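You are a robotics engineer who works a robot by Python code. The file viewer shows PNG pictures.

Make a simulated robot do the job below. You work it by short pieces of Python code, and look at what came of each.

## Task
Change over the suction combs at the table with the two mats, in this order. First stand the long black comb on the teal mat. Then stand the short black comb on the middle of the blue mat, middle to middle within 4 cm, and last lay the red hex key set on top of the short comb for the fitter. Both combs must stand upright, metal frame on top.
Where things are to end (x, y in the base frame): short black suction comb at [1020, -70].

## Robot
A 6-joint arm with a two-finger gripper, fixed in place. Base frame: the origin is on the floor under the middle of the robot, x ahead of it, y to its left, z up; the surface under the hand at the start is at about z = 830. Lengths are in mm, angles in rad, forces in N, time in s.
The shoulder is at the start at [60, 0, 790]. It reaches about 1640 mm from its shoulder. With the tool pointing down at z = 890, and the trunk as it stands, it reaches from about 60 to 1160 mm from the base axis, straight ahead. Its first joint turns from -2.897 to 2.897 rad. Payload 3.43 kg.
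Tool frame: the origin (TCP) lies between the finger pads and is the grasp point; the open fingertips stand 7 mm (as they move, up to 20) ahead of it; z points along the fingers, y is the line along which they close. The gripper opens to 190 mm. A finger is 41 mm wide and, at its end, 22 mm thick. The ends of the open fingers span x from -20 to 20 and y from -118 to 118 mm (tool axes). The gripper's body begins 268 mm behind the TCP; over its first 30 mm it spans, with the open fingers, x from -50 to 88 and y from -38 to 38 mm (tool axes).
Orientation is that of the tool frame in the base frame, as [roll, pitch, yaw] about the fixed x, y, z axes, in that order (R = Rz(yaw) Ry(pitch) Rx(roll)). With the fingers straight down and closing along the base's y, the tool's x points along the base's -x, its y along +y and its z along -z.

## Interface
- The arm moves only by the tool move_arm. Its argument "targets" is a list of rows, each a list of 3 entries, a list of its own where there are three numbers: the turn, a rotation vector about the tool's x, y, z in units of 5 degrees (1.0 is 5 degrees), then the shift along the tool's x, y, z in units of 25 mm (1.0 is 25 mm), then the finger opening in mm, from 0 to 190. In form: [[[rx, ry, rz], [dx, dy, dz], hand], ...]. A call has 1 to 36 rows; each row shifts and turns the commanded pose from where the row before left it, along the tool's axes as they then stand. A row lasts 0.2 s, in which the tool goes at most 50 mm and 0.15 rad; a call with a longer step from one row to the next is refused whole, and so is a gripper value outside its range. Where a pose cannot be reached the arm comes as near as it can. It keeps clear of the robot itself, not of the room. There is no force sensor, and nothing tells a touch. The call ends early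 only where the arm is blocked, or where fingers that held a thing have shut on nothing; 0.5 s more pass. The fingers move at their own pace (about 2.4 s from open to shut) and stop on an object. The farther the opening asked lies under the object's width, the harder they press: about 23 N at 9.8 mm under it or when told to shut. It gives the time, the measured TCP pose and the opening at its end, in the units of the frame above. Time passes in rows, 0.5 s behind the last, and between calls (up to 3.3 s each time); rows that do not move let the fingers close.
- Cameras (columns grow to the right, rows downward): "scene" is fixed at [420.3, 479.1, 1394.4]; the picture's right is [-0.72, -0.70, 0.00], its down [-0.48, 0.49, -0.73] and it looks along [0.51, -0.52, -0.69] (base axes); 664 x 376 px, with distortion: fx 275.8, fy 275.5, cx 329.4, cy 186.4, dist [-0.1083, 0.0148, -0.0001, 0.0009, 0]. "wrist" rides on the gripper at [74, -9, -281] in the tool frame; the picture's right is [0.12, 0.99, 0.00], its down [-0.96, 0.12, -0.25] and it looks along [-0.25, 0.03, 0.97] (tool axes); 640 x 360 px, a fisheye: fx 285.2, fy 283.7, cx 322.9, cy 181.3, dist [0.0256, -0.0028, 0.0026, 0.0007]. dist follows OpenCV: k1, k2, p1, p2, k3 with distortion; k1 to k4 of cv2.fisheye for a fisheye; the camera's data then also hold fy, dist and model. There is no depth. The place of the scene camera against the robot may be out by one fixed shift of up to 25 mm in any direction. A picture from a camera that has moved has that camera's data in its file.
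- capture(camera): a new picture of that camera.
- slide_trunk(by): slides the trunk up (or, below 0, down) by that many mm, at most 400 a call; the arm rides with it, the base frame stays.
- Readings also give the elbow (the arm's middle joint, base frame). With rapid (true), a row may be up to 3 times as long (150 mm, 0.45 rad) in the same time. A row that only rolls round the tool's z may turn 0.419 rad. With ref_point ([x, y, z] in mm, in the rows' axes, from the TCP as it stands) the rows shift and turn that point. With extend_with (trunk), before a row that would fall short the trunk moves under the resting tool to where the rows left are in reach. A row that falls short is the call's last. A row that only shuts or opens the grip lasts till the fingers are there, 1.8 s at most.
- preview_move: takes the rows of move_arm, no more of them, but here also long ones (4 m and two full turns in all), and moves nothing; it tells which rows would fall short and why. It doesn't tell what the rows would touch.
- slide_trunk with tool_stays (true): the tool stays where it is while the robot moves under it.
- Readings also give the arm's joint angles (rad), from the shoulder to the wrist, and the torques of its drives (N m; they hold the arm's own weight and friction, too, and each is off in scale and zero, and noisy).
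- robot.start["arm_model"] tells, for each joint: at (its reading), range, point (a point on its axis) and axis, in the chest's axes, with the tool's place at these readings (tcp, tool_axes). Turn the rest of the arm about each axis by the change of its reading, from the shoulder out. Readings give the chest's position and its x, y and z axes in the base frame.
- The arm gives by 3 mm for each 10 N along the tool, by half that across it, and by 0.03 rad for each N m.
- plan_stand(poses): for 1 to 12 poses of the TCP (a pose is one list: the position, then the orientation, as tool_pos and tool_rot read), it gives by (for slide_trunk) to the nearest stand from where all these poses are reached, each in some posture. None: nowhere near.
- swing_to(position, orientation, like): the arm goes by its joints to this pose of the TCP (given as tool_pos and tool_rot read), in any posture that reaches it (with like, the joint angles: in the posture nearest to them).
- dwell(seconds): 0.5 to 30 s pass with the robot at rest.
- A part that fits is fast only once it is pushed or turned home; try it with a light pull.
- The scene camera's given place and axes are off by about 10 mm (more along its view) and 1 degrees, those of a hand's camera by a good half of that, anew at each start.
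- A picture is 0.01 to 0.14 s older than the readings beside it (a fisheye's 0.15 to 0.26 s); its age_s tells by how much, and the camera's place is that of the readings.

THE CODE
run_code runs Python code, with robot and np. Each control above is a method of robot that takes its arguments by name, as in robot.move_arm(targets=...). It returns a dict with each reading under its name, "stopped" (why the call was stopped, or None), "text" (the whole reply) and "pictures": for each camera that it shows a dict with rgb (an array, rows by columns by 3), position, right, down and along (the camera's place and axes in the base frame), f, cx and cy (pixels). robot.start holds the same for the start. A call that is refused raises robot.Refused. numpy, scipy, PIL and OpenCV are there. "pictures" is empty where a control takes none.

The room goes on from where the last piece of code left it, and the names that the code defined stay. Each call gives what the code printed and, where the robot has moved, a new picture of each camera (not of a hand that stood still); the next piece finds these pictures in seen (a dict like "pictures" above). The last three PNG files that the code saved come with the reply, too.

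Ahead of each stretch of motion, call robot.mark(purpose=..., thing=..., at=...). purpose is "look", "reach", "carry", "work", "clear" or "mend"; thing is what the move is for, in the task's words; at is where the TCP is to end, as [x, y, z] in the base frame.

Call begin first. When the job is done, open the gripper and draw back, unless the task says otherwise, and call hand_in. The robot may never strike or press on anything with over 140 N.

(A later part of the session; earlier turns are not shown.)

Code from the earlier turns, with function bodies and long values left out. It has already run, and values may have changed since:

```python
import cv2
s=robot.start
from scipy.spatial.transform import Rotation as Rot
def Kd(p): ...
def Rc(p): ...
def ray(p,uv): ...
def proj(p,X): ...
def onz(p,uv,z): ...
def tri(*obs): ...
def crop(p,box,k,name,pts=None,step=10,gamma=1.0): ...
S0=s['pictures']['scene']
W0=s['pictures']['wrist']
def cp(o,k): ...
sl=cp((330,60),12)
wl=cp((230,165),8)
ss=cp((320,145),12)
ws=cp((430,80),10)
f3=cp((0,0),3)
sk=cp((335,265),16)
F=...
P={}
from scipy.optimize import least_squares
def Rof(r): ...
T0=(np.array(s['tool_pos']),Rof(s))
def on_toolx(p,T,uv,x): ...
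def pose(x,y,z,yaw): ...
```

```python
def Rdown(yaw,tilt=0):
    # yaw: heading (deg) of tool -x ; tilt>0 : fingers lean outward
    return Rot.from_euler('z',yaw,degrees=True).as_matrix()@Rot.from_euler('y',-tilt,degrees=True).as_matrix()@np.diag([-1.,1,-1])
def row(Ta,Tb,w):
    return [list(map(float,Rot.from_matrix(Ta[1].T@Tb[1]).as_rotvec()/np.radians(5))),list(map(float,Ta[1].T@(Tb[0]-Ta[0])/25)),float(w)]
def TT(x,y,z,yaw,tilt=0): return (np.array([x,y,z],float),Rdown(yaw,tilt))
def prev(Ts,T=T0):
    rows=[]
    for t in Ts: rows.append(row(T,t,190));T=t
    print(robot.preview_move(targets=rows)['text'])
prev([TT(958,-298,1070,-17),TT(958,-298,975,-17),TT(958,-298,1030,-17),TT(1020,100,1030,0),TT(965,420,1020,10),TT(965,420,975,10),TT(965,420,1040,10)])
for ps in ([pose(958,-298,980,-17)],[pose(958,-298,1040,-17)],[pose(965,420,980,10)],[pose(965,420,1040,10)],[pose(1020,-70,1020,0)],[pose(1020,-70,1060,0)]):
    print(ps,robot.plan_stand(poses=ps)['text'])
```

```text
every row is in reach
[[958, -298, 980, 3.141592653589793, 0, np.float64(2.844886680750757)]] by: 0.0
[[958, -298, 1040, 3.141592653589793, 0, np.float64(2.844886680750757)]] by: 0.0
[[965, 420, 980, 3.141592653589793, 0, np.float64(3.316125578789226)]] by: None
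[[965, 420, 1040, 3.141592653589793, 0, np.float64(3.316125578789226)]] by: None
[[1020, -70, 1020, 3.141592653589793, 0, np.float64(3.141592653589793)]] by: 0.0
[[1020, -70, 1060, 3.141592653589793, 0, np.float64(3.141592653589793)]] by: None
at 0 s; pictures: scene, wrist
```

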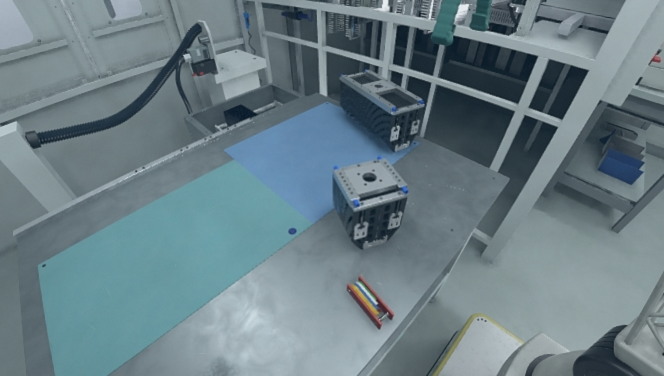

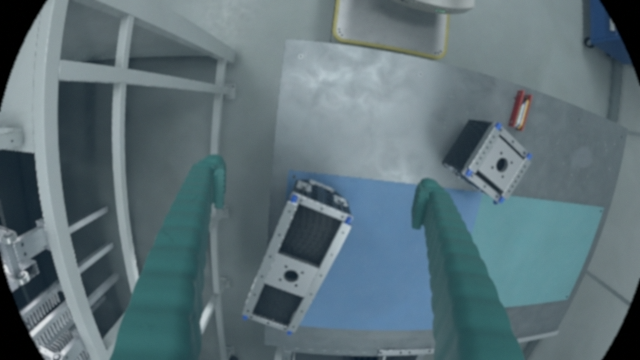

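```python
def corr(p,c):
    q=dict(p);R=Rc(p);U,_,V=np.linalg.svd(R);R=U@V
    q['position']=p['position']+R@c[:3];R=R@Rot.from_rotvec(c[3:]).as_matrix()
    q['right'],q['down'],q['along']=R.T;return q
OBS=[]
for k,(a,b) in F.items():
    sg=1.2 if (k.startswith('key') or k in('tcorner','dot')) else (0.7 if 'pin' in k else 0.4)
    OBS+= [(k,S0,a,sg),(k,W0,b,sg)]
ZT=['matscrew','tscrew','tscrew2','tcorner','tealscrew_far']
def BA():
    global CS,CW,P
    names=sorted({o[0] for o in OBS});ix={n:i for i,n in enumerate(names)}
    X0=np.array([tri(*[(o[1],o[2]) for o in OBS if o[0]==n])[0] for n in names])
    pics={id(o[1]):o[1] for o in OBS}
    G={i:([ix[o[0]] for o in OBS if id(o[1])==i],np.array([o[2] for o in OBS if id(o[1])==i]),np.array([o[3] for o in OBS if id(o[1])==i])) for i in pics}
    wi=[i for i in pics if pics[i]['model']=='fisheye'];nw=len(wi)
    def res(v):
        cs,cw,zt=v[:6],v[6:12],v[12];e=v[13:13+6*nw].reshape(-1,6);X=v[13+6*nw:].reshape(-1,3)
        r=[]
        for i,p in pics.items():
            q=corr(p,cw+e[wi.index(i)] if p['model']=='fisheye' else cs);I,U,sg=G[i]
            r.append(((proj(q,X[I])-U)/sg[:,None]).ravel())
        r+=[cs[:3]/13,cs[3:]/0.012,cw[:3]/4,cw[3:]/0.007,[(zt-830)/4],[(X[ix[n],2]-zt)/1. for n in ZT],(e[:,:3]/.8).ravel(),(e[:,3:]/.0015).ravel()]
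        for g in LEVEL:
            z=np.array([X[ix[n],2] for n in g]);r.append((z-z.mean())/.5)
        return np.concatenate(r)
    o=least_squares(res,np.r_[np.zeros(12),830,np.zeros(6*nw),X0.ravel()],x_scale='jac',loss='soft_l1',f_scale=2)
    CS,CW=o.x[:6],o.x[6:12];X=o.x[13+6*nw:].reshape(-1,3);P={n:X[ix[n]] for n in names}
    print('cost',o.cost,len(o.fun)-len(o.x),'scene',CS[:3],np.degrees(CS[3:]),'wrist',CW[:3],np.degrees(CW[3:]),'zt',o.x[12])
LEVEL=[[k for k in F if k.startswith('Lr')]+['Lhole'],[k for k in F if k.startswith('Sr') or k.startswith('Sh')]]
BA()
for k in P: print(k,P[k])
def C(p): return corr(p,CW if p['model']=='fisheye' else CS)
zL=P['Lhole'][2];zS=P['Shole'][2]
Lc=[onz(C(W0),wl(*u),zL) for u in [(458,288),(975,490),(521,1340),(97,1192)]]
print(np.array(Lc),np.linalg.norm(Lc[0]-Lc[1]),np.linalg.norm(Lc[2]-Lc[3]))
Sc=[onz(C(S0),ss(*u),zS) for u in [(365,662),(1047,477),(783,157),(160,305)]]
print(np.array(Sc),np.linalg.norm(Sc[0]-Sc[1]),np.linalg.norm(Sc[2]-Sc[3]),np.linalg.norm(Sc[0]-Sc[3]))
print('feet',onz(C(S0),ss(515,1253),830),onz(C(S0),ss(812,1160),830),onz(C(S0),sl(775,1105),830),onz(C(S0),sl(955,1040),830))
print('fence',tri((C(S0),f3(1570,335)),(C(W0),f3(658,268))),tri((C(S0),f3(1630,170)),(C(W0),f3(180,210))))
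```

```text
cost 7.947887293874286 57 scene [-4.4  3.  -3.1] [ 0.5 -1.1 -0.1] wrist [-0.6 -0.2  0.6] [-0.1  0.4  0.3] zt 830.667290974644
Lhole [ 966.5 -295.9 1004.2]
Lpin_f+ [1138.6 -290.9  999.2]
Lpin_f- [1106.3 -396.9  999.5]
Lpin_n+ [ 830.7 -196.5  999.9]
Lpin_n- [ 798.7 -303.4  998.7]
Lr+1 [ 855.2 -204.4 1004.3]
Lr+2 [ 906.  -219.9 1004.3]
Lr+3 [ 957.1 -235.8 1004.3]
Lr+4 [1008.4 -251.1 1004.3]
Lr+5 [1059.6 -266.8 1004.2]
Lr-1 [ 823.  -310.  1004.3]
Lr-2 [ 874.4 -326.  1004.3]
Sh1 [ 674.3  132.4 1002.2]
Sh2 [ 658.8   99.9 1002.1]
Sh3 [ 691.1   84.5 1002.2]
Sh4 [ 706.7  116.6 1002.2]
Shole [ 682.7  108.3 1002.3]
Spin_f+ [759.1 132.1 998.5]
Spin_f- [711.   33.3 998.7]
Spin_n+ [654.2 183.7 997.8]
Spin_n- [606.3  83.9 998.1]
Sr+1 [ 677.4  172.2 1002.3]
Sr+6 [ 735.8  143.9 1002.2]
Sr-1 [ 629.8   72.8 1002.4]
Sr-6 [ 687.8   44.5 1002.4]
dot [808.  246.3 828.2]
key_f+ [595.5 266.8 857.6]
key_f- [590.5 234.7 858. ]
key_n+ [493.  283.6 857.3]
key_n- [487.5 252.4 857.3]
matscrew [ 798.1 -319.2  831. ]
tcorner [ 469.6 -370.2  830.6]
tealscrew_far [1172.6  793.7  830.6]
tscrew [ 508.2 -333.   830.7]
tscrew2 [509.3 -44.5 830.6]
[[ 802.9 -315.6 1004.2]
 [ 840.2 -189.2 1004.2]
 [1129.3 -277.3 1004.2]
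 [1091.4 -402.3 1004.2]] 131.77973205802778 130.68458181939195
[[ 665.5  189.4 1002.3]
 [ 609.9   71.6 1002.3]
 [ 699.4   28.8 1002.3]
 [ 754.8  147.  1002.3]] 130.29291423856986 130.5378344104038 98.85624272577869
feet [639.5 162.5 830. ] [610.1 102.  830. ] [ 819.5 -223.1  830. ] [ 800.3 -289.1  830. ]
fence (array([ 569.1, -465.3, 1004.9]), [40.538299892467855, 40.53829989246772]) (array([ 575.6, -754.2, 1113.4]), [0.7319988589407602, 0.7319988589409631])
at 0 s; pictures: none, as the robot has not moved
```

```python
CUR=np.array([706.6,-263.3,1225.2,0,0,190.])  # x y z yaw tilt width (commanded)
LOG=[]
def plan(wps,vmax=45,acc=14,blend=40,vend=None,start=None,rmax=7.5):
    pts=[np.array(CUR if start is None else start,float)]+[np.array(w,float) for w in wps]
    def dist(a,b): return max(np.linalg.norm((b-a)[:3]),np.linalg.norm((b-a)[3:5])*vmax/rmax)
    D=[pts[0]]
    for i in range(1,len(pts)-1):
        a,b,c=pts[i-1:i+2];bl=blend[i-1] if hasattr(blend,'__len__') else blend
        p=b+(a-b)*min(bl/dist(a,b),.5 if i>1 else .7);q=b+(c-b)*min(bl/dist(b,c),.5 if i<len(pts)-2 else .7)
        D+=[(1-t)**2*p+2*t*(1-t)*b+t*t*q for t in np.linspace(0,1,25)]
    D.append(pts[-1]);D=np.array(D)
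    S=np.r_[0,np.cumsum([dist(D[i],D[i+1])+1e-9 for i in range(len(D)-1)])];L=S[-1]
    ss_=np.linspace(0,L,4001);m=(ss_[1:]+ss_[:-1])/2
    v=np.minimum(vmax,np.minimum(np.sqrt(2*acc*m),np.sqrt(2*(vend or acc)*(L-m))))
    t=np.r_[0,np.cumsum(np.diff(ss_)/v)];n=int(np.ceil(t[-1]))
    sq=np.interp(np.linspace(0,t[-1],n+1),t,ss_)
    return np.stack([np.interp(sq,S,D[:,j]) for j in range(6)],1)
def torows(Q): return [row(TT(*Q[i][:5]),TT(*Q[i+1][:5]),np.clip(Q[i+1][5],0,190)) for i in range(len(Q)-1)]
def show(r):
    R=Rof(r);print('t',r['time_s'],'pos',r['tool_pos'],'yaw %.1f'%np.degrees(np.arctan2(-R[1,0],-R[0,0])),'zaxis',list(np.round(R[:,2],4)),'w',r['width'],'stopped',r['stopped'],'\n q',r['joint angles'],'tau',r['joint torques'],'chest',r['chest position'],'cmd',CUR)
def go(wps,tail=(),**kw):
    global CUR
    Q=list(plan(wps,**kw))
    for w in tail: q=Q[-1].copy();q[5]=w;Q.append(q)
    rows=torows(Q);assert len(rows)<=36,len(rows)
    pv=robot.preview_move(targets=rows)['text'];assert 'every row is in reach' in pv,pv
    r=robot.move_arm(targets=rows);CUR=Q[-1].copy();LOG.append(r);print(len(rows),'rows');show(r);return r
robot.mark(purpose='reach',thing='long black comb',at=[967,-296,982])
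r=go([[900,-290,1130,-14,0,190],[967,-296,1045,-17,0,190]],blend=80)
W1=r['pictures']['wrist'] if 'wrist' in r['pictures'] else robot.capture(camera='wrist')['pictures']['wrist']
print(r['pictures'].keys())
```

```text
11 rows
t 2.7 pos [969.4, -294.8, 1042.6] yaw -17.0 zaxis [np.float64(0.0005), np.float64(0.0015), np.float64(-1.0)] w 189.9 stopped None 
 q [0.314, 0.632, 0.0, 0.785, 0.002, 1.723, -0.019] tau [-2.85, -71.67, -0.04, -23.7, -0.15, -0.43, -1.01] chest [0.2, -0.6, 790.0] cmd [ 967. -296. 1045.  -17.    0.  190.]
dict_keys([])
at 3 s; pictures: scene, wrist
```

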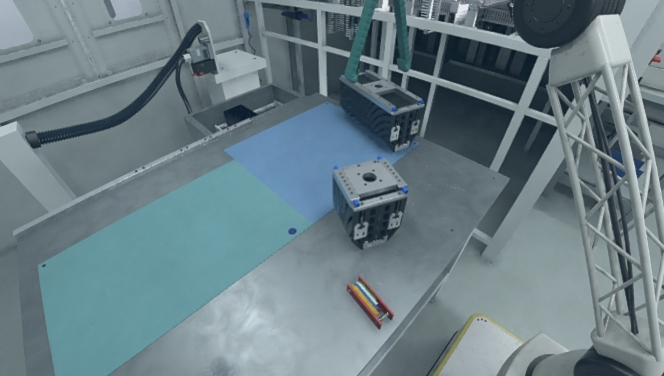

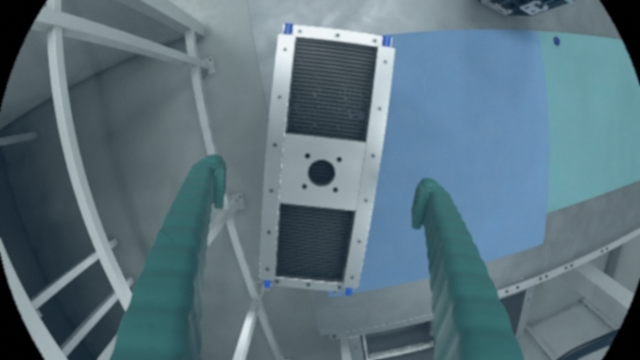

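```python
W1=seen['wrist'];S1=seen['scene']
print(W1['position'])
def blob(p,uv,r=3,dark=True):
    g=cv2.GaussianBlur(p['rgb'].astype(np.float32).mean(2),(0,0),.7)
    g=cv2.GaussianBlur(g,(0,0),1.8)-g
    x,y=int(round(uv[0])),int(round(uv[1]));w=g[y-r:y+r+1,x-r:x+r+1]
    j,i=np.unravel_index(w.argmax(),w.shape);x+=i-r;y+=j-r
    f=lambda a,b,c:.5*(a-c)/(a-2*b+c)
    return (x+f(*g[y,x-1:x+2]),y+f(*g[y-1:y+2,x]))
ks=[k for k in P if k.startswith('L')]+['dot']
U=proj(C(W1),[P[k] for k in ks])
for k,u in zip(ks,U): print(k,u,np.array(blob(W1,u)))
crop(W1,(240,10,420,310),5,'a.png',pts=U)
Tn=(np.array(r['tool_pos']),Rof(r))
tips=[Tn[0]+Tn[1]@np.array([x,y,7]) for x in(-20,20) for y in(-118,-95,95,118)]
crop(S1,(330,40,440,160),10,'b.png',pts=proj(C(S1),tips),gamma=.7)
```

```text
[ 895.2 -283.  1323. ]
Lhole [321.  173.6] [320.7 177.1]
Lpin_f+ [347.1 291.9] [347.2 289.3]
Lpin_f- [266.7 283.9] [264.9 281.4]
Lpin_n+ [386.1  43.4] [383.3  43.5]
Lpin_n- [287.8  31.6] [290.   31.6]
Lr+1 [384.1  64.2] [384.9  61.4]
Lr+2 [378.3 110.2] [379.2 108.3]
Lr+3 [371.4 156.7] [372.6 155.3]
Lr+4 [364.6 200.9] [365.5 200.2]
Lr+5 [357.5 241.1] [358.6 241.1]
Lr-1 [285.1  51.8] [284.6  49.1]
Lr-2 [279.2  99. ] [279.   96.6]
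dot [555.1  44. ] [556.3  43. ]
at 3 s; pictures: a.png, b.png
```

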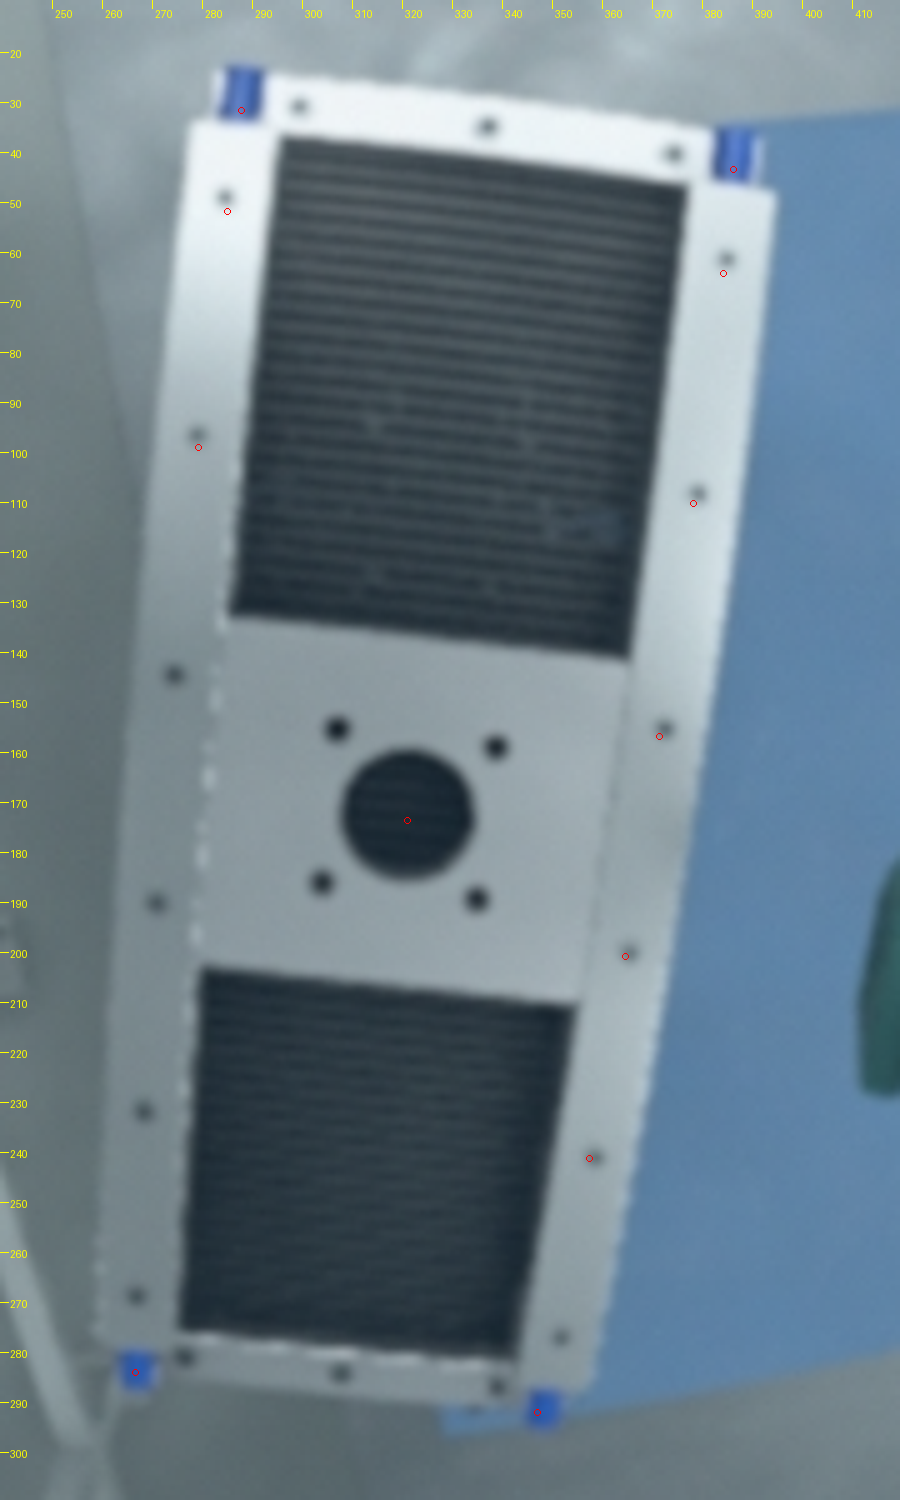

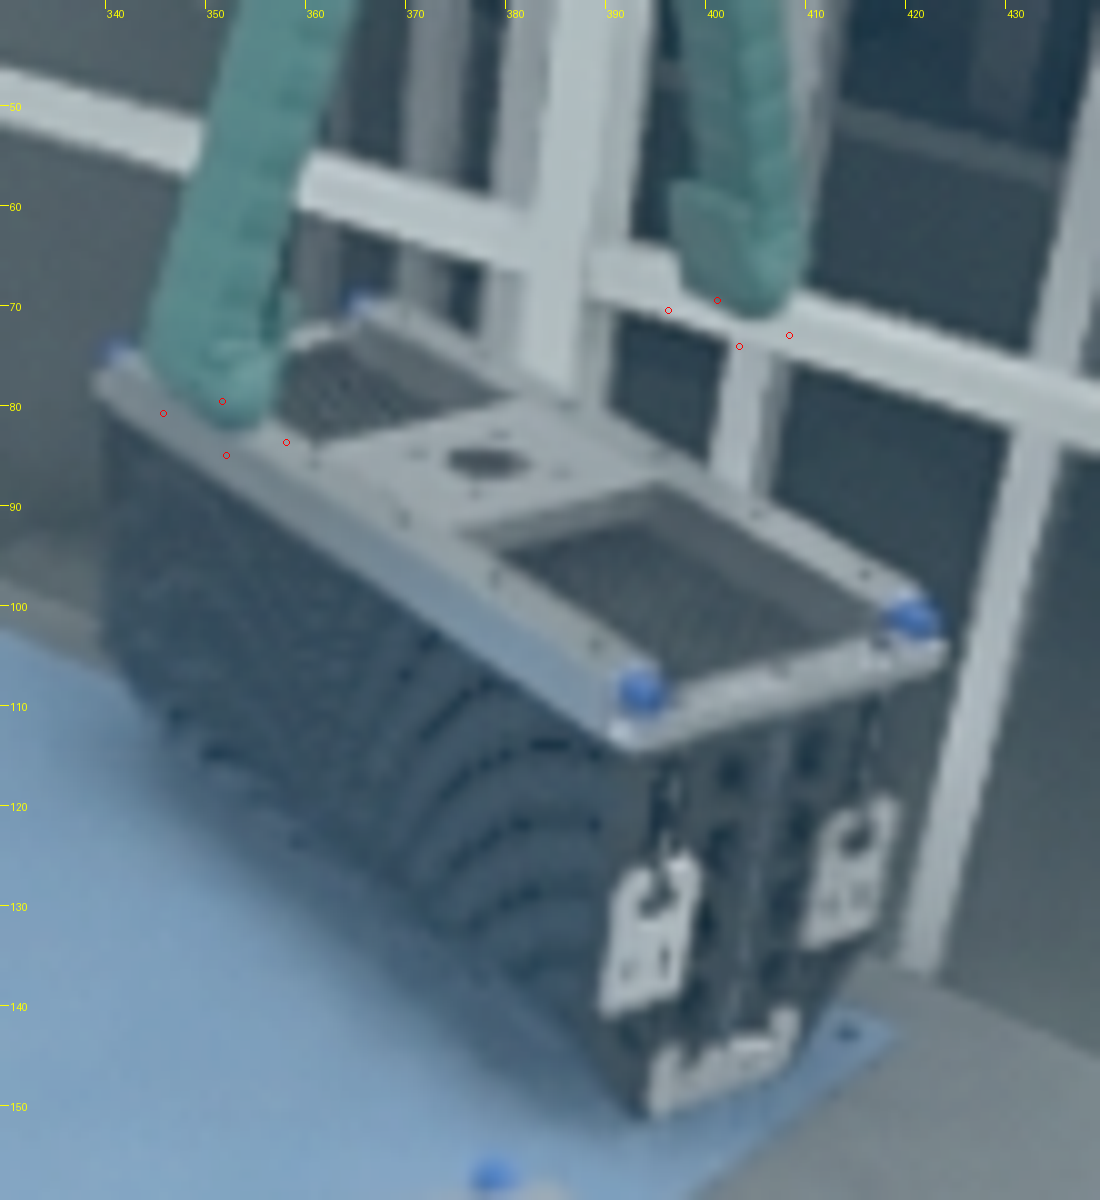

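```python
w1=cp((240,10),5)
for k,u in zip(ks,U):
    if k.startswith('Lr'): OBS.append((k,W1,blob(W1,u),.3))
OBS+=[('Lhole',W1,w1(408,815),.3),('Lpin_n-',W1,w1(243,94),.8),('Lpin_n+',W1,w1(735,155),.8),('Lpin_f-',W1,w1(137,1370),.8),('Lpin_f+',W1,w1(543,1408),.8),('dot',W1,(556.5,41.3),.8)]
BA()
for k in ['Lhole','Lr+1','Lr+5','Shole','Sr+1','Sr+6','key_n+','key_n-','key_f+','key_f-','dot']: print(k,P[k])
def toolof(p):
    # tool pose from the (nominal) wrist camera pose
    Rm=T0[1].T@Rc(W0);R=Rc(p)@Rm.T;return (p['position']-R@np.array([74,-9,-281.]),R)
T1=toolof(W1);print(T1[0])
a=cp((100,140),6);b=cp((390,160),6)
for n,uv,x in [('Lb',a(745,405),-20),('Rb',b(132,405),-20),('Lf',a(755,180),20),('Rf',b(160,180),20)]: print(n,on_toolx(C(W1),T1,uv,x))
print('hole in tool',T1[1].T@(P['Lhole']-T1[0]))
d=P['Lr+5']-P['Lr+1'];print(np.degrees(np.arctan2(d[1],d[0])))
print([onz(C(W1),u,831) for u in [w1(444,1435),(545,243),(549,212),(538,31)]])
print([onz(C(W0),u,831) for u in [f3(866,511),f3(1812,623),f3(1703,899)]])
```

```text
cost 10.805244985228569 83 scene [-1.3  0.8  2.1] [ 0.6 -1.2 -0.1] wrist [ 0.6 -0.8  3.6] [-0.2  0.4  0.3] zt 833.9265535323415
Lhole [ 965.4 -294.7 1006.8]
Lr+1 [ 854.5 -203.9 1006.9]
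Lr+5 [1058.2 -265.2 1006.8]
Shole [ 683.4  105.8 1004.2]
Sr+1 [ 678.   169.  1004.2]
Sr+6 [ 736.   141.2 1004.1]
key_n+ [495.5 279.2 859.7]
key_n- [490.  248.3 859.8]
key_f+ [597.1 262.7 860.2]
key_f- [592.2 230.9 860.7]
dot [806.1 242.6 833.2]
[ 969.1 -296.2 1042.1]
Lb [-20.  -85.8 -42.5]
Rb [-20.   86.8 -43.8]
Lf [ 20.  -78.6 -61.9]
Rf [ 20.   77.3 -59.7]
hole in tool [ 4.1  0.4 35.3]
-16.752839824097958
[array([1270.2, -334.7,  831. ]), array([1270.8,  201.4,  831. ]), array([1188.2,  202.2,  831. ]), array([784. , 191.9, 831. ])]
[array([ 784.9, -332.2,  831. ]), array([786.4, 805.5, 831. ]), array([1190.3,  806.9,  831. ])]
at 3 s; pictures: none, as the robot has not moved
```

```python
robot.mark(purpose='reach',thing='long black comb',at=[965,-295,960])
r=go([[963.3,-294.6,963,-16.9,0,172]],tail=[100],vmax=30,acc=10)
```

```text
7 rows
t 5.9 pos [963.8, -294.0, 963.1] yaw -17.0 zaxis [np.float64(0.002), np.float64(-0.0002), np.float64(-1.0)] w 139.7 stopped None 
 q [0.314, 0.595, 0.0, 1.012, 0.0, 1.534, -0.019] tau [-0.37, -69.18, 0.21, -24.67, -0.47, 0.72, -1.79] chest [0.2, -0.5, 790.0] cmd [ 963.3 -294.6  963.   -16.9    0.   100. ]
at 6 s; pictures: scene, wrist
```

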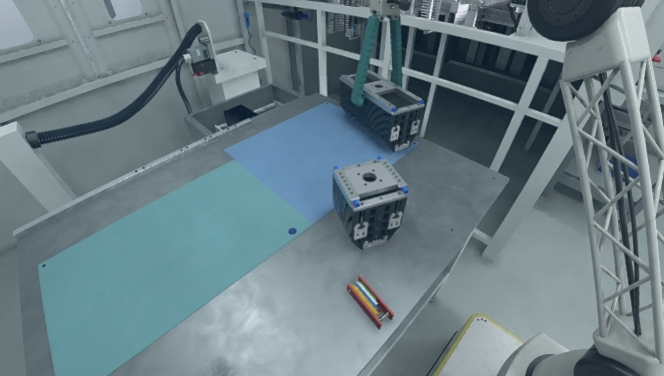

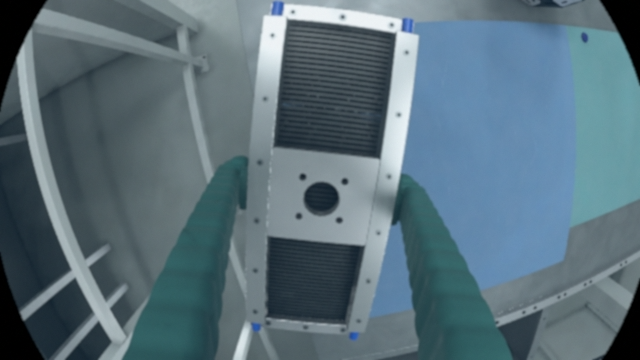

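```python
W2=seen['wrist'];S2=seen['scene']
H2=[blob(W2,u) for u in [(303,177),(345,181),(299,216),(339,220)]];print(np.array(H2))
T2=toolof(W2);print(T2[0],np.mean([onz(C(W2),u,P['Lhole'][2]) for u in H2],0))
crop(W2,(215,130,445,260),6,'a.png',gamma=.7)
robot.mark(purpose='carry',thing='long black comb',at=[980,450,963])
r=go([[964,-294,1003,-16.9,0,100]],vmax=20,acc=6)
W3=robot.capture(camera='wrist')['pictures']['wrist']
print(np.array([blob(W3,u) for u in H2]))
crop(W3,(215,130,445,260),6,'b.png',gamma=.7)
```

```text
[[302.7 175.8]
 [344.3 180.4]
 [298.4 215.5]
 [338.7 219.6]]
[ 963.8 -294.9  962.4] [ 964.5 -294.3 1006.8]
6 rows
t 7.7 pos [962.9, -292.3, 1002.6] yaw -16.8 zaxis [np.float64(0.0037), np.float64(-0.0049), np.float64(-1.0)] w 128.9 stopped None 
 q [0.312, 0.597, 0.0, 0.93, -0.002, 1.609, -0.019] tau [2.53, -72.16, 1.33, -24.49, -1.38, 0.5, -0.95] chest [0.3, -0.5, 790.0] cmd [ 964.  -294.  1003.   -16.9    0.   100. ]
[[299.8 176. ]
 [347.4 178.6]
 [297.8 214. ]
 [337.4 219.3]]
at 8 s; pictures: scene, wrist, a.png, b.png
```

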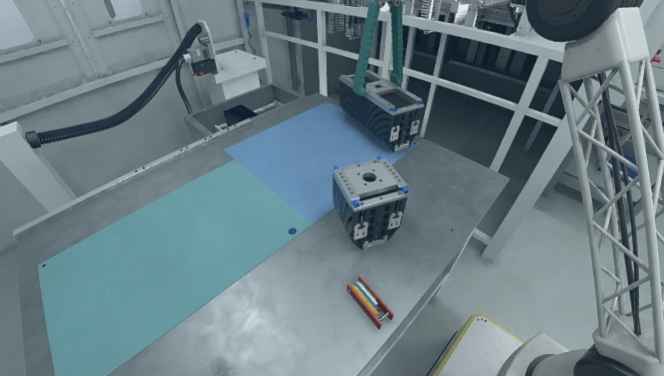

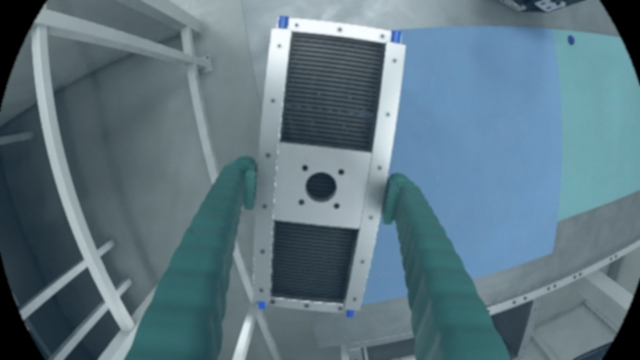

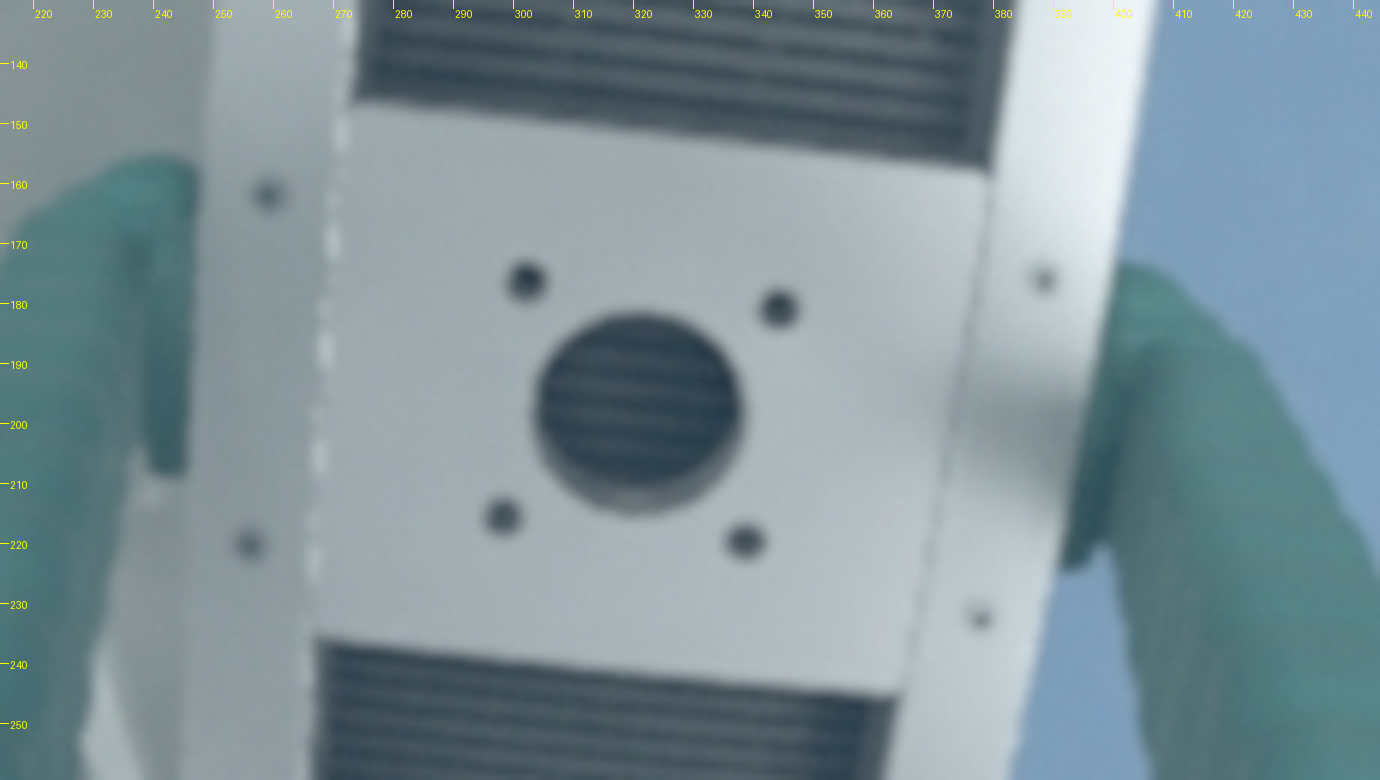

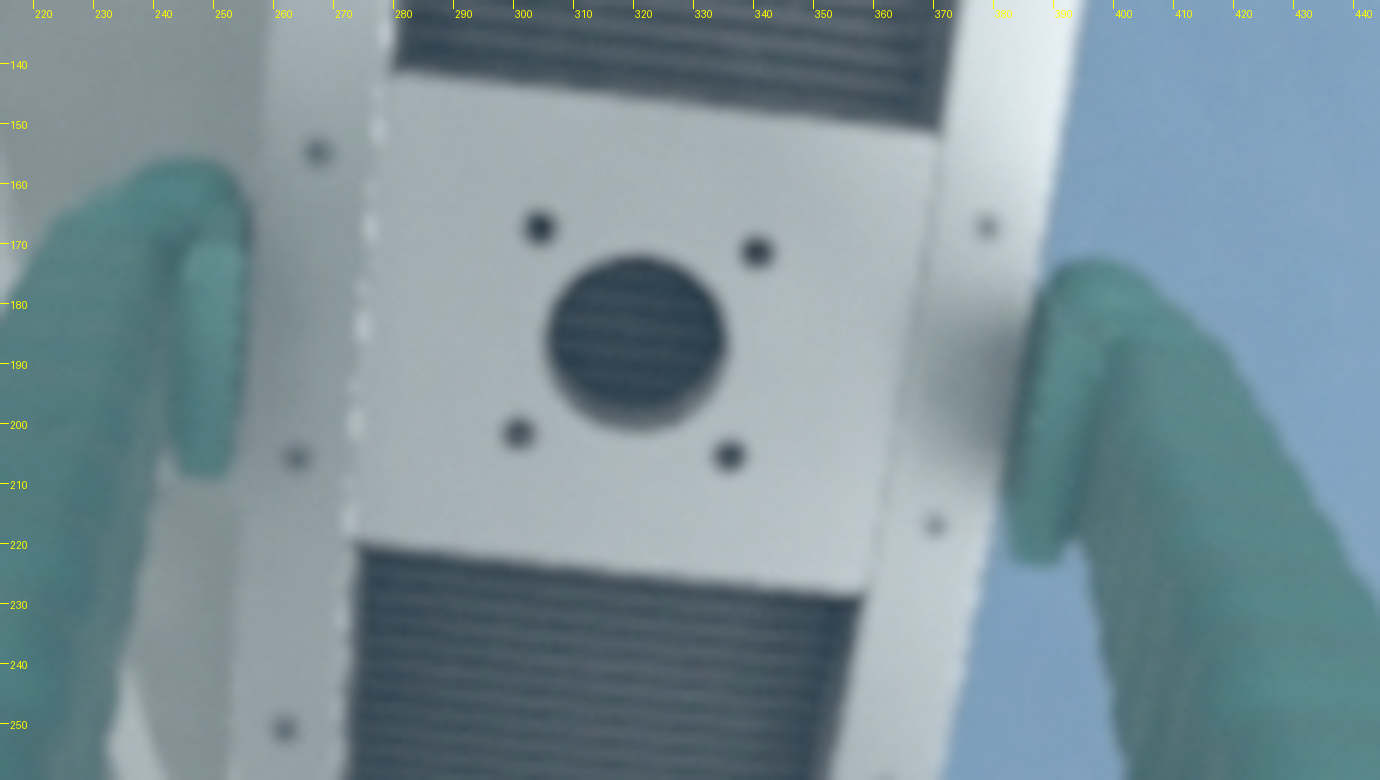

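```python
c=robot.capture(camera='wrist');print(c['text'])
W3=c['pictures']['wrist'];S3=robot.capture(camera='scene')['pictures']['scene']
H3=[blob(W3,u) for u in [(304,167),(341,171),(301,202),(336,205)]]
H1=[blob(W1,u) for u in [(307,155),(339,159),(304,186),(335,189)]]
for W,H in((W1,H1),(W2,H2),(W3,H3)):
    X=np.array([onz(C(W),u,1006.8) for u in H]);print(X.mean(0),np.linalg.norm(X[0]-X[3]),np.linalg.norm(X[1]-X[2]),toolof(W)[0])
crop(S2,(330,40,440,160),10,'a.png',gamma=.6)
crop(S3,(330,40,440,160),10,'b.png',gamma=.6)
for r_ in LOG: print(r_['text'],'\n')
```

```text
taken
[ 965.5 -294.5 1006.8] 50.421547577987965 50.171841433158114 [ 969.1 -296.2 1042.1]
[ 964.5 -294.3 1006.8] 50.40858803737664 50.835122390311696 [ 963.8 -294.9  962.4]
[ 966.  -293.3 1006.8] 50.823973539424784 50.69992763787418 [ 964.  -293.2 1003.5]
time_s: 2.7
tool_pos: [969.4, -294.8, 1042.6]
tool_rot: [3.14, 0.0, 2.845]
width: 189.9
joint angles: [0.314, 0.632, 0.0, 0.785, 0.002, 1.723, -0.019]
joint torques: [-2.85, -71.67, -0.04, -23.7, -0.15, -0.43, -1.01]
elbow: [494.7, -143.0, 1331.8]
joints allow a turn about the tool's z of: [2.967, -2.967]
trunk travel left (down, up): [-165.0, 75.0]
chest position: [0.2, -0.6, 790.0]
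chest axes: [[1.0, 0.0, -0.0002], [0.0, 1.0, 0.0001], [0.0002, -0.0001, 1.0]] 

time_s: 5.9
tool_pos: [963.8, -294.0, 963.1]
tool_rot: [-3.142, 0.002, 2.845]
width: 139.7
joint angles: [0.314, 0.595, 0.0, 1.012, 0.0, 1.534, -0.019]
joint torques: [-0.37, -69.18, 0.21, -24.67, -0.47, 0.72, -1.79]
elbow: [474.6, -137.1, 1347.5]
joints allow a turn about the tool's z of: [2.967, -2.967]
trunk travel left (down, up): [-165.0, 75.0]
chest position: [0.2, -0.5, 790.0]
chest axes: [[1.0, 0.0001, -0.0001], [-0.0001, 1.0, 0.0], [0.0001, 0.0, 1.0]] 

time_s: 7.7
tool_pos: [962.9, -292.3, 1002.6]
tool_rot: [-3.138, 0.005, 2.848]
width: 128.9
joint angles: [0.312, 0.597, 0.0, 0.93, -0.002, 1.609, -0.019]
joint torques: [2.53, -72.16, 1.33, -24.49, -1.38, 0.5, -0.95]
elbow: [475.5, -133.8, 1347.0]
joints allow a turn about the tool's z of: [2.967, -2.967]
trunk travel left (down, up): [-165.0, 75.0]
chest position: [0.3, -0.5, 790.0]
chest axes: [[1.0, 0.0004, -0.0002], [-0.0004, 1.0, 0.0], [0.0002, 0.0, 1.0]]
at 8 s; pictures: a.png, b.png
```

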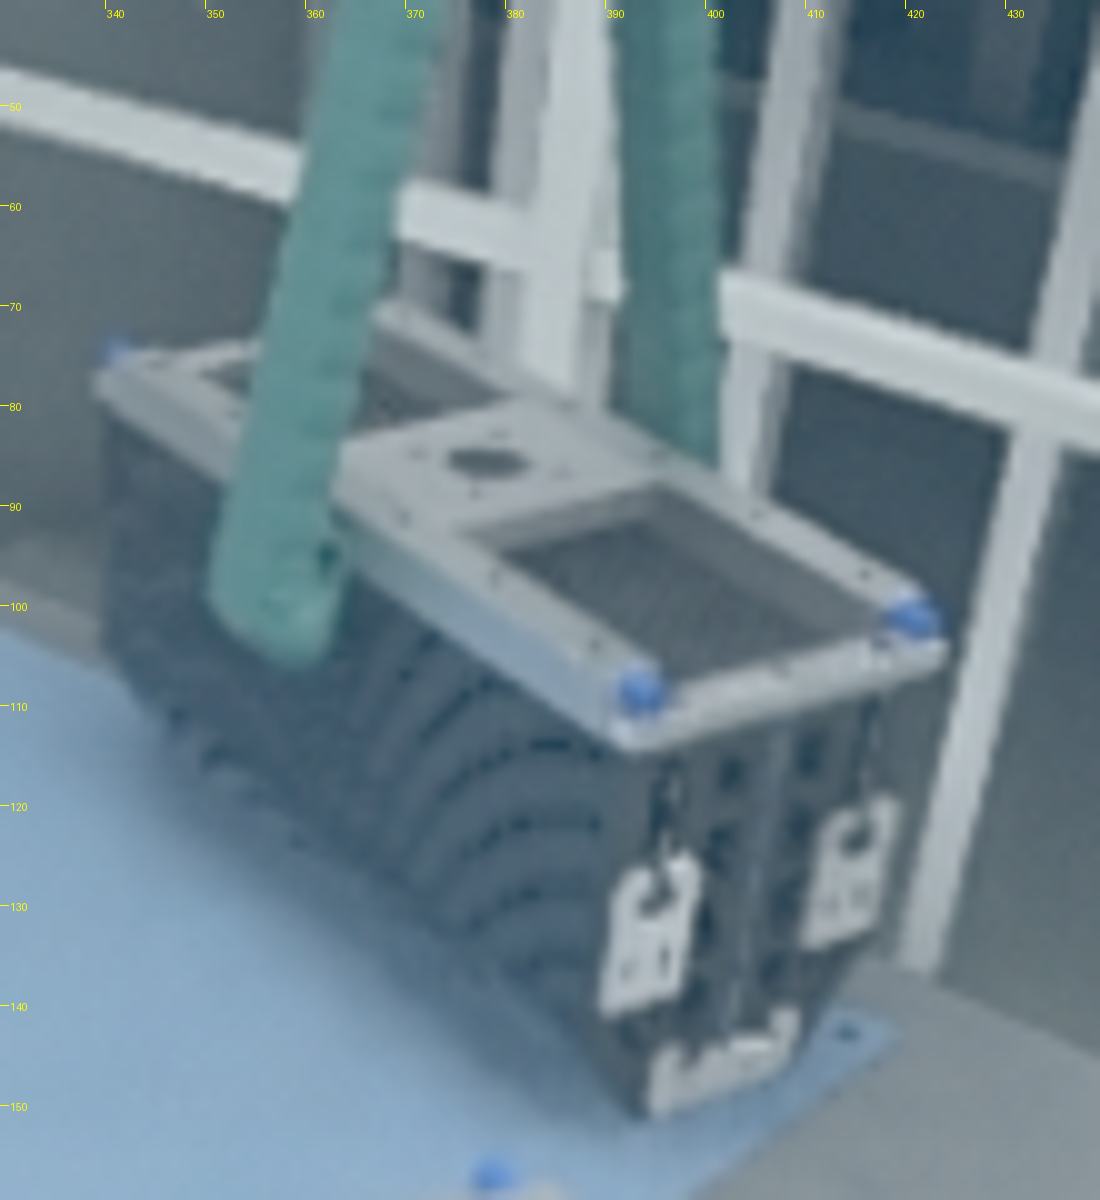

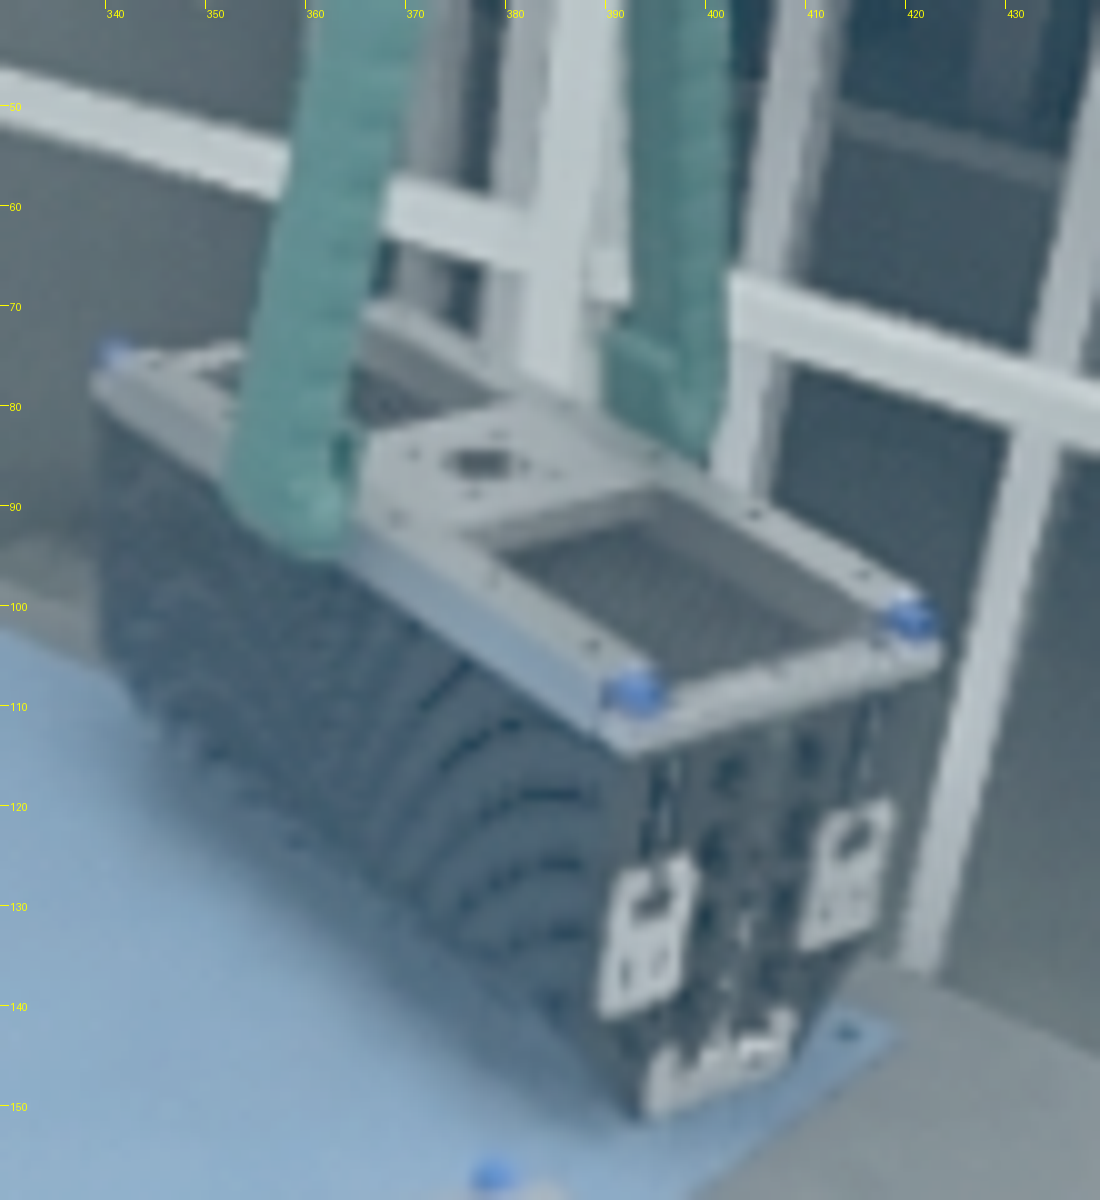

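```python
def green(p):
    a=p['rgb'].astype(float);return (a[...,1]-a[...,0])/(a.sum(2)+1)
# inner silhouettes in first picture (open) and second
for W,n in((W1,'open'),(W2,'140')):
    T=toolof(W);print(n)
    a=W['rgb'].astype(float);g=(a[...,1]-a[...,2])/(a.sum(2)+1)
    for v in [200,210,220,226,232,240,250,260,280,300]:
        rowv=g[v,385:460];i=np.where(rowv<-0.045)[0]
        if len(i): u=385+i.max()+.5;print(v,u,on_toolx(C(W),T,(u,v),-20),on_toolx(C(W),T,(u,v),-15))
crop(W2,(370,160,470,330),8,'a.png',gamma=.6)
crop(W3,(360,160,460,330),8,'b.png',gamma=.6)
crop(S3,(335,0,435,100),10,'c.png',gamma=.6)
```

```text
open
200 459.5 [-20.  195.9  68.7] [-15.  185.   50.3]
210 459.5 [-20.  172.   22.4] [-15.  162.4   6.5]
220 412.5 [-20.   93.8 -25. ] [-15.   88.4 -38.4]
226 424.5 [-20.  101.8 -38.8] [-15.   96.  -51.5]
232 426.5 [-20.   98.6 -53.2] [-15.   92.9 -65.2]
240 427.5 [-20.   93.1 -70.7] [-15.   87.7 -81.7]
250 428.5 [-20.   87.  -89.5] [-15.   81.9 -99.5]
260 429.5 [ -20.    81.7 -105.9] [ -15.    76.9 -115. ]
280 418.5 [ -20.    64.1 -133. ] [ -15.    60.2 -140.7]
140
200 459.5 [-20.  195.9  68.7] [-15.  185.   50.3]
210 459.5 [-20.  172.   22.4] [-15.  162.4   6.5]
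220 459.5 [-20.  153.5 -13.8] [-15.  144.9 -27.8]
226 459.5 [-20.  144.2 -32. ] [-15.  136.1 -45. ]
232 459.5 [-20.  136.1 -48.1] [-15.  128.4 -60.3]
240 459.5 [-20.  126.6 -67. ] [-15.  119.4 -78.2]
250 459.5 [-20.  116.5 -87.2] [-15.  109.9 -97.3]
260 407.5 [ -20.    64.  -107.2] [ -15.    60.2 -116.3]
280 410.5 [ -20.    58.5 -133.2] [ -15.    55.  -140.9]
300 413.5 [ -20.    54.3 -154. ] [ -15.    51.  -160.6]
at 8 s; pictures: a.png, b.png, c.png
```

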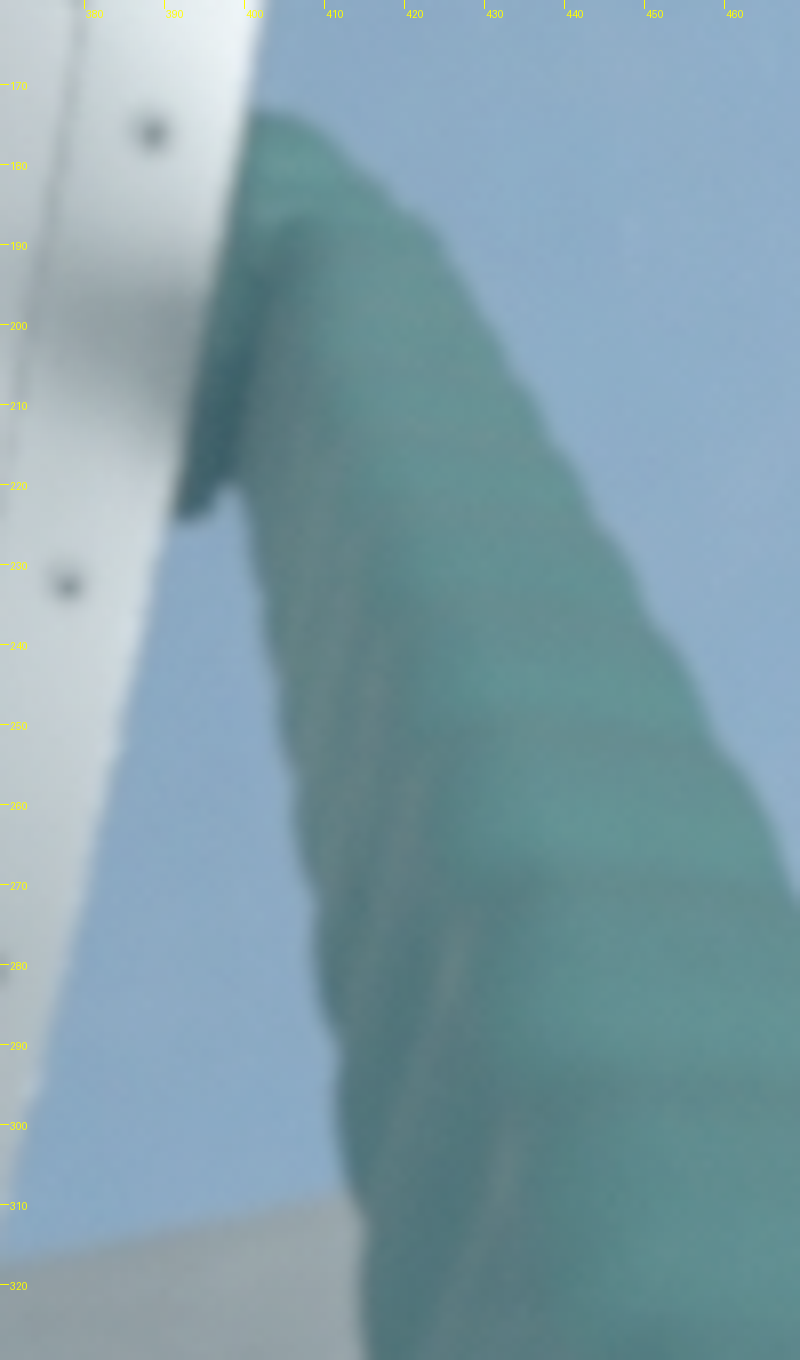

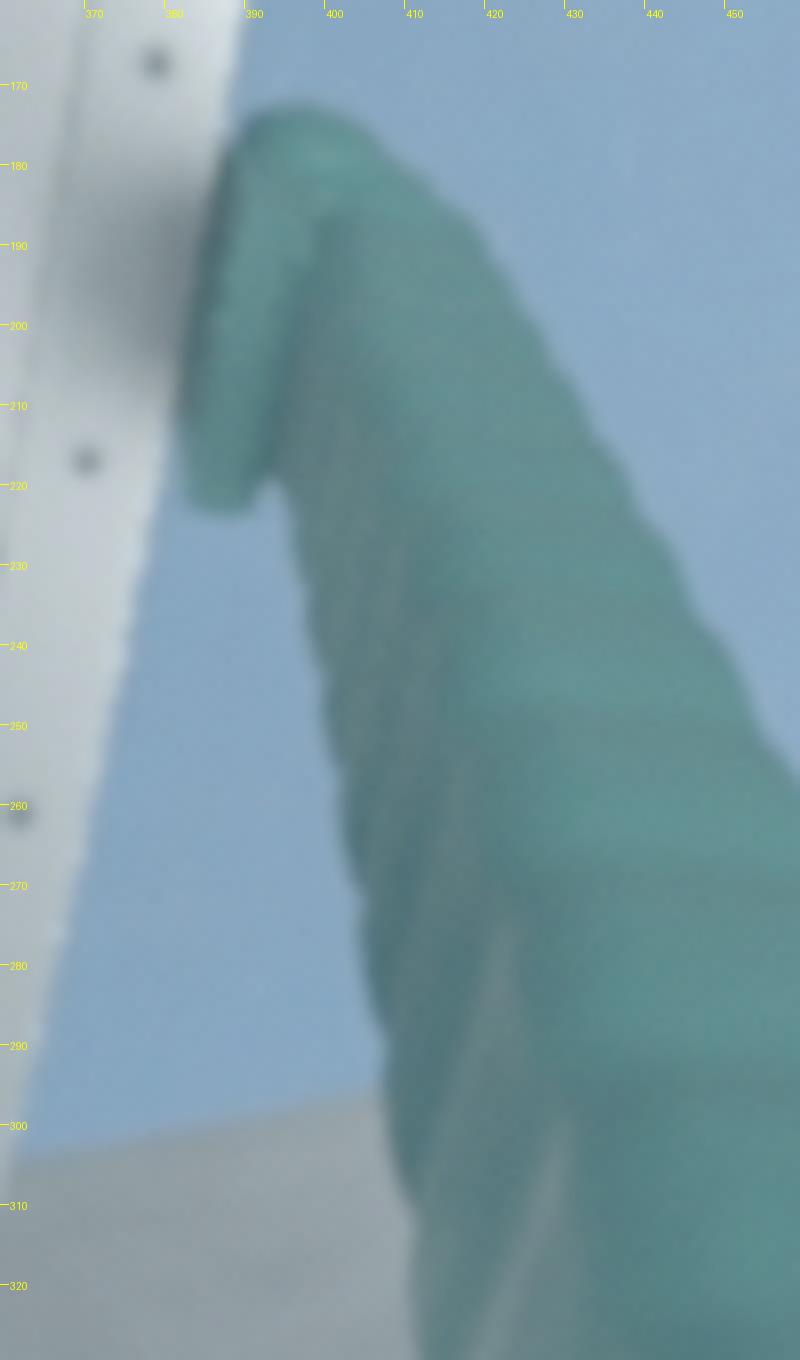

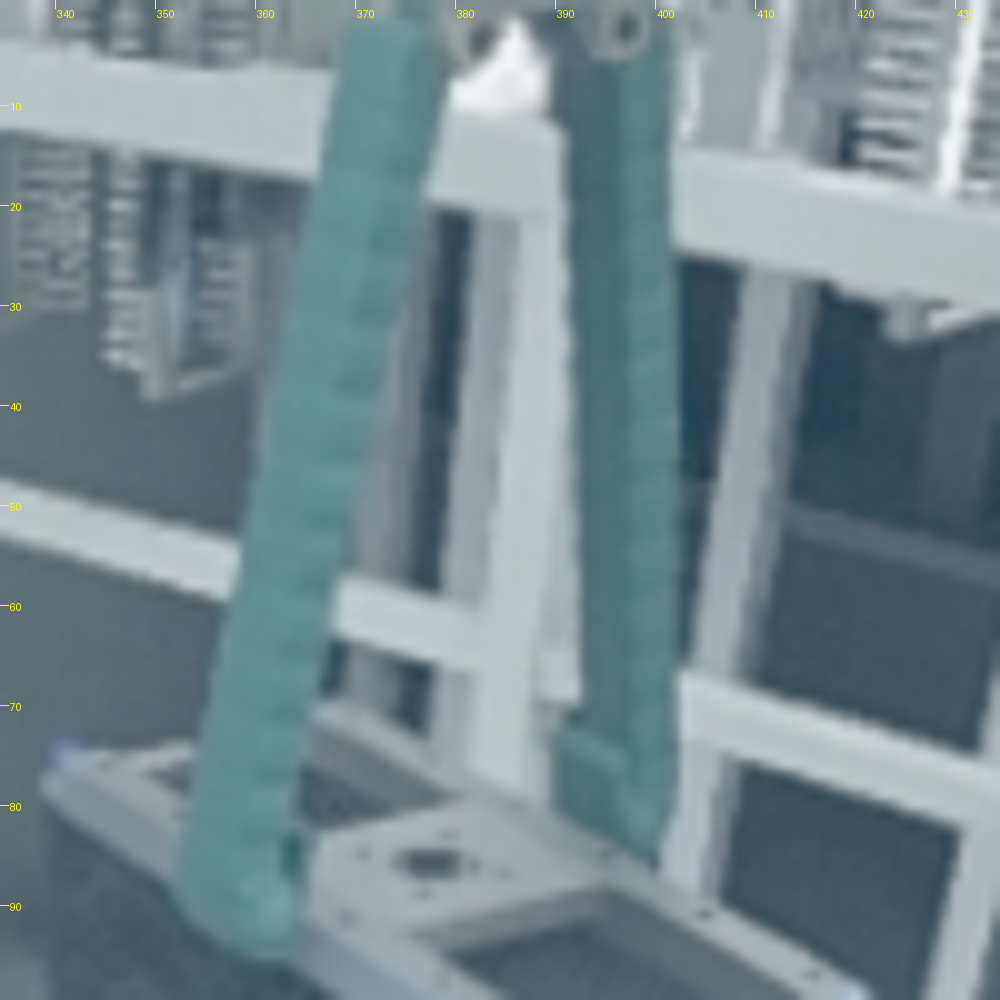

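```python
def run(Q):
    global CUR
    rows=torows(Q);assert len(rows)<=36,len(rows)
    pv=robot.preview_move(targets=rows)['text'];assert 'every row is in reach' in pv,pv
    r=robot.move_arm(targets=rows);CUR=np.array(Q[-1]).copy();LOG.append(r);print(len(rows),'rows');show(r);return r
def wd(q,w): q=np.array(q,float).copy();q[5]=w;return q
def go(wps,head=None,tail=(),**kw):
    Q=[CUR.copy()]
    if head is not None: Q.append(wd(CUR,head))
    Q+=list(plan(wps,start=Q[-1],**kw))[1:]
    for w in tail: Q.append(wd(Q[-1],w))
    return run(Q)
def cap(c): return robot.capture(camera=c)['pictures'][c]
robot.mark(purpose='mend',thing='long black comb',at=[965,-294,937])
r=go([[965.3,-293.6,937,-16.8,0,166]],head=160,tail=[0],vmax=30,acc=10)
W4=cap('wrist')
crop(W4,(200,130,460,280),5,'a.png',gamma=.7)
robot.mark(purpose='carry',thing='long black comb',at=[980,450,937])
r=go([[965.3,-293.6,957,-16.8,0,0]],vmax=8,acc=3)
W5=cap('wrist')
crop(W5,(200,130,460,280),5,'b.png',gamma=.7)
```

```text
8 rows
t 11.9 pos [967.8, -292.2, 936.8] yaw -16.9 zaxis [np.float64(-0.0024), np.float64(0.0024), np.float64(-1.0)] w 134.8 stopped None 
 q [0.312, 0.6, 0.0, 1.052, 0.0, 1.492, -0.019] tau [0.24, -67.78, 0.21, -22.77, -2.05, 0.38, -0.98] chest [0.2, -0.5, 790.0] cmd [ 965.3 -293.6  937.   -16.8    0.     0. ]
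6 rows
t 13.5 pos [965.1, -293.4, 946.2] yaw -16.9 zaxis [np.float64(-0.005), np.float64(0.0009), np.float64(-1.0)] w 134.8 stopped None 
 q [0.312, 0.599, 0.0, 1.037, -0.002, 1.511, -0.019] tau [-2.06, -95.91, 0.0, -38.56, 1.26, -0.74, -1.1] chest [0.6, -0.7, 789.9] cmd [ 965.3 -293.6  957.   -16.8    0.     0. ]
at 13 s; pictures: scene, wrist, a.png, b.png
```

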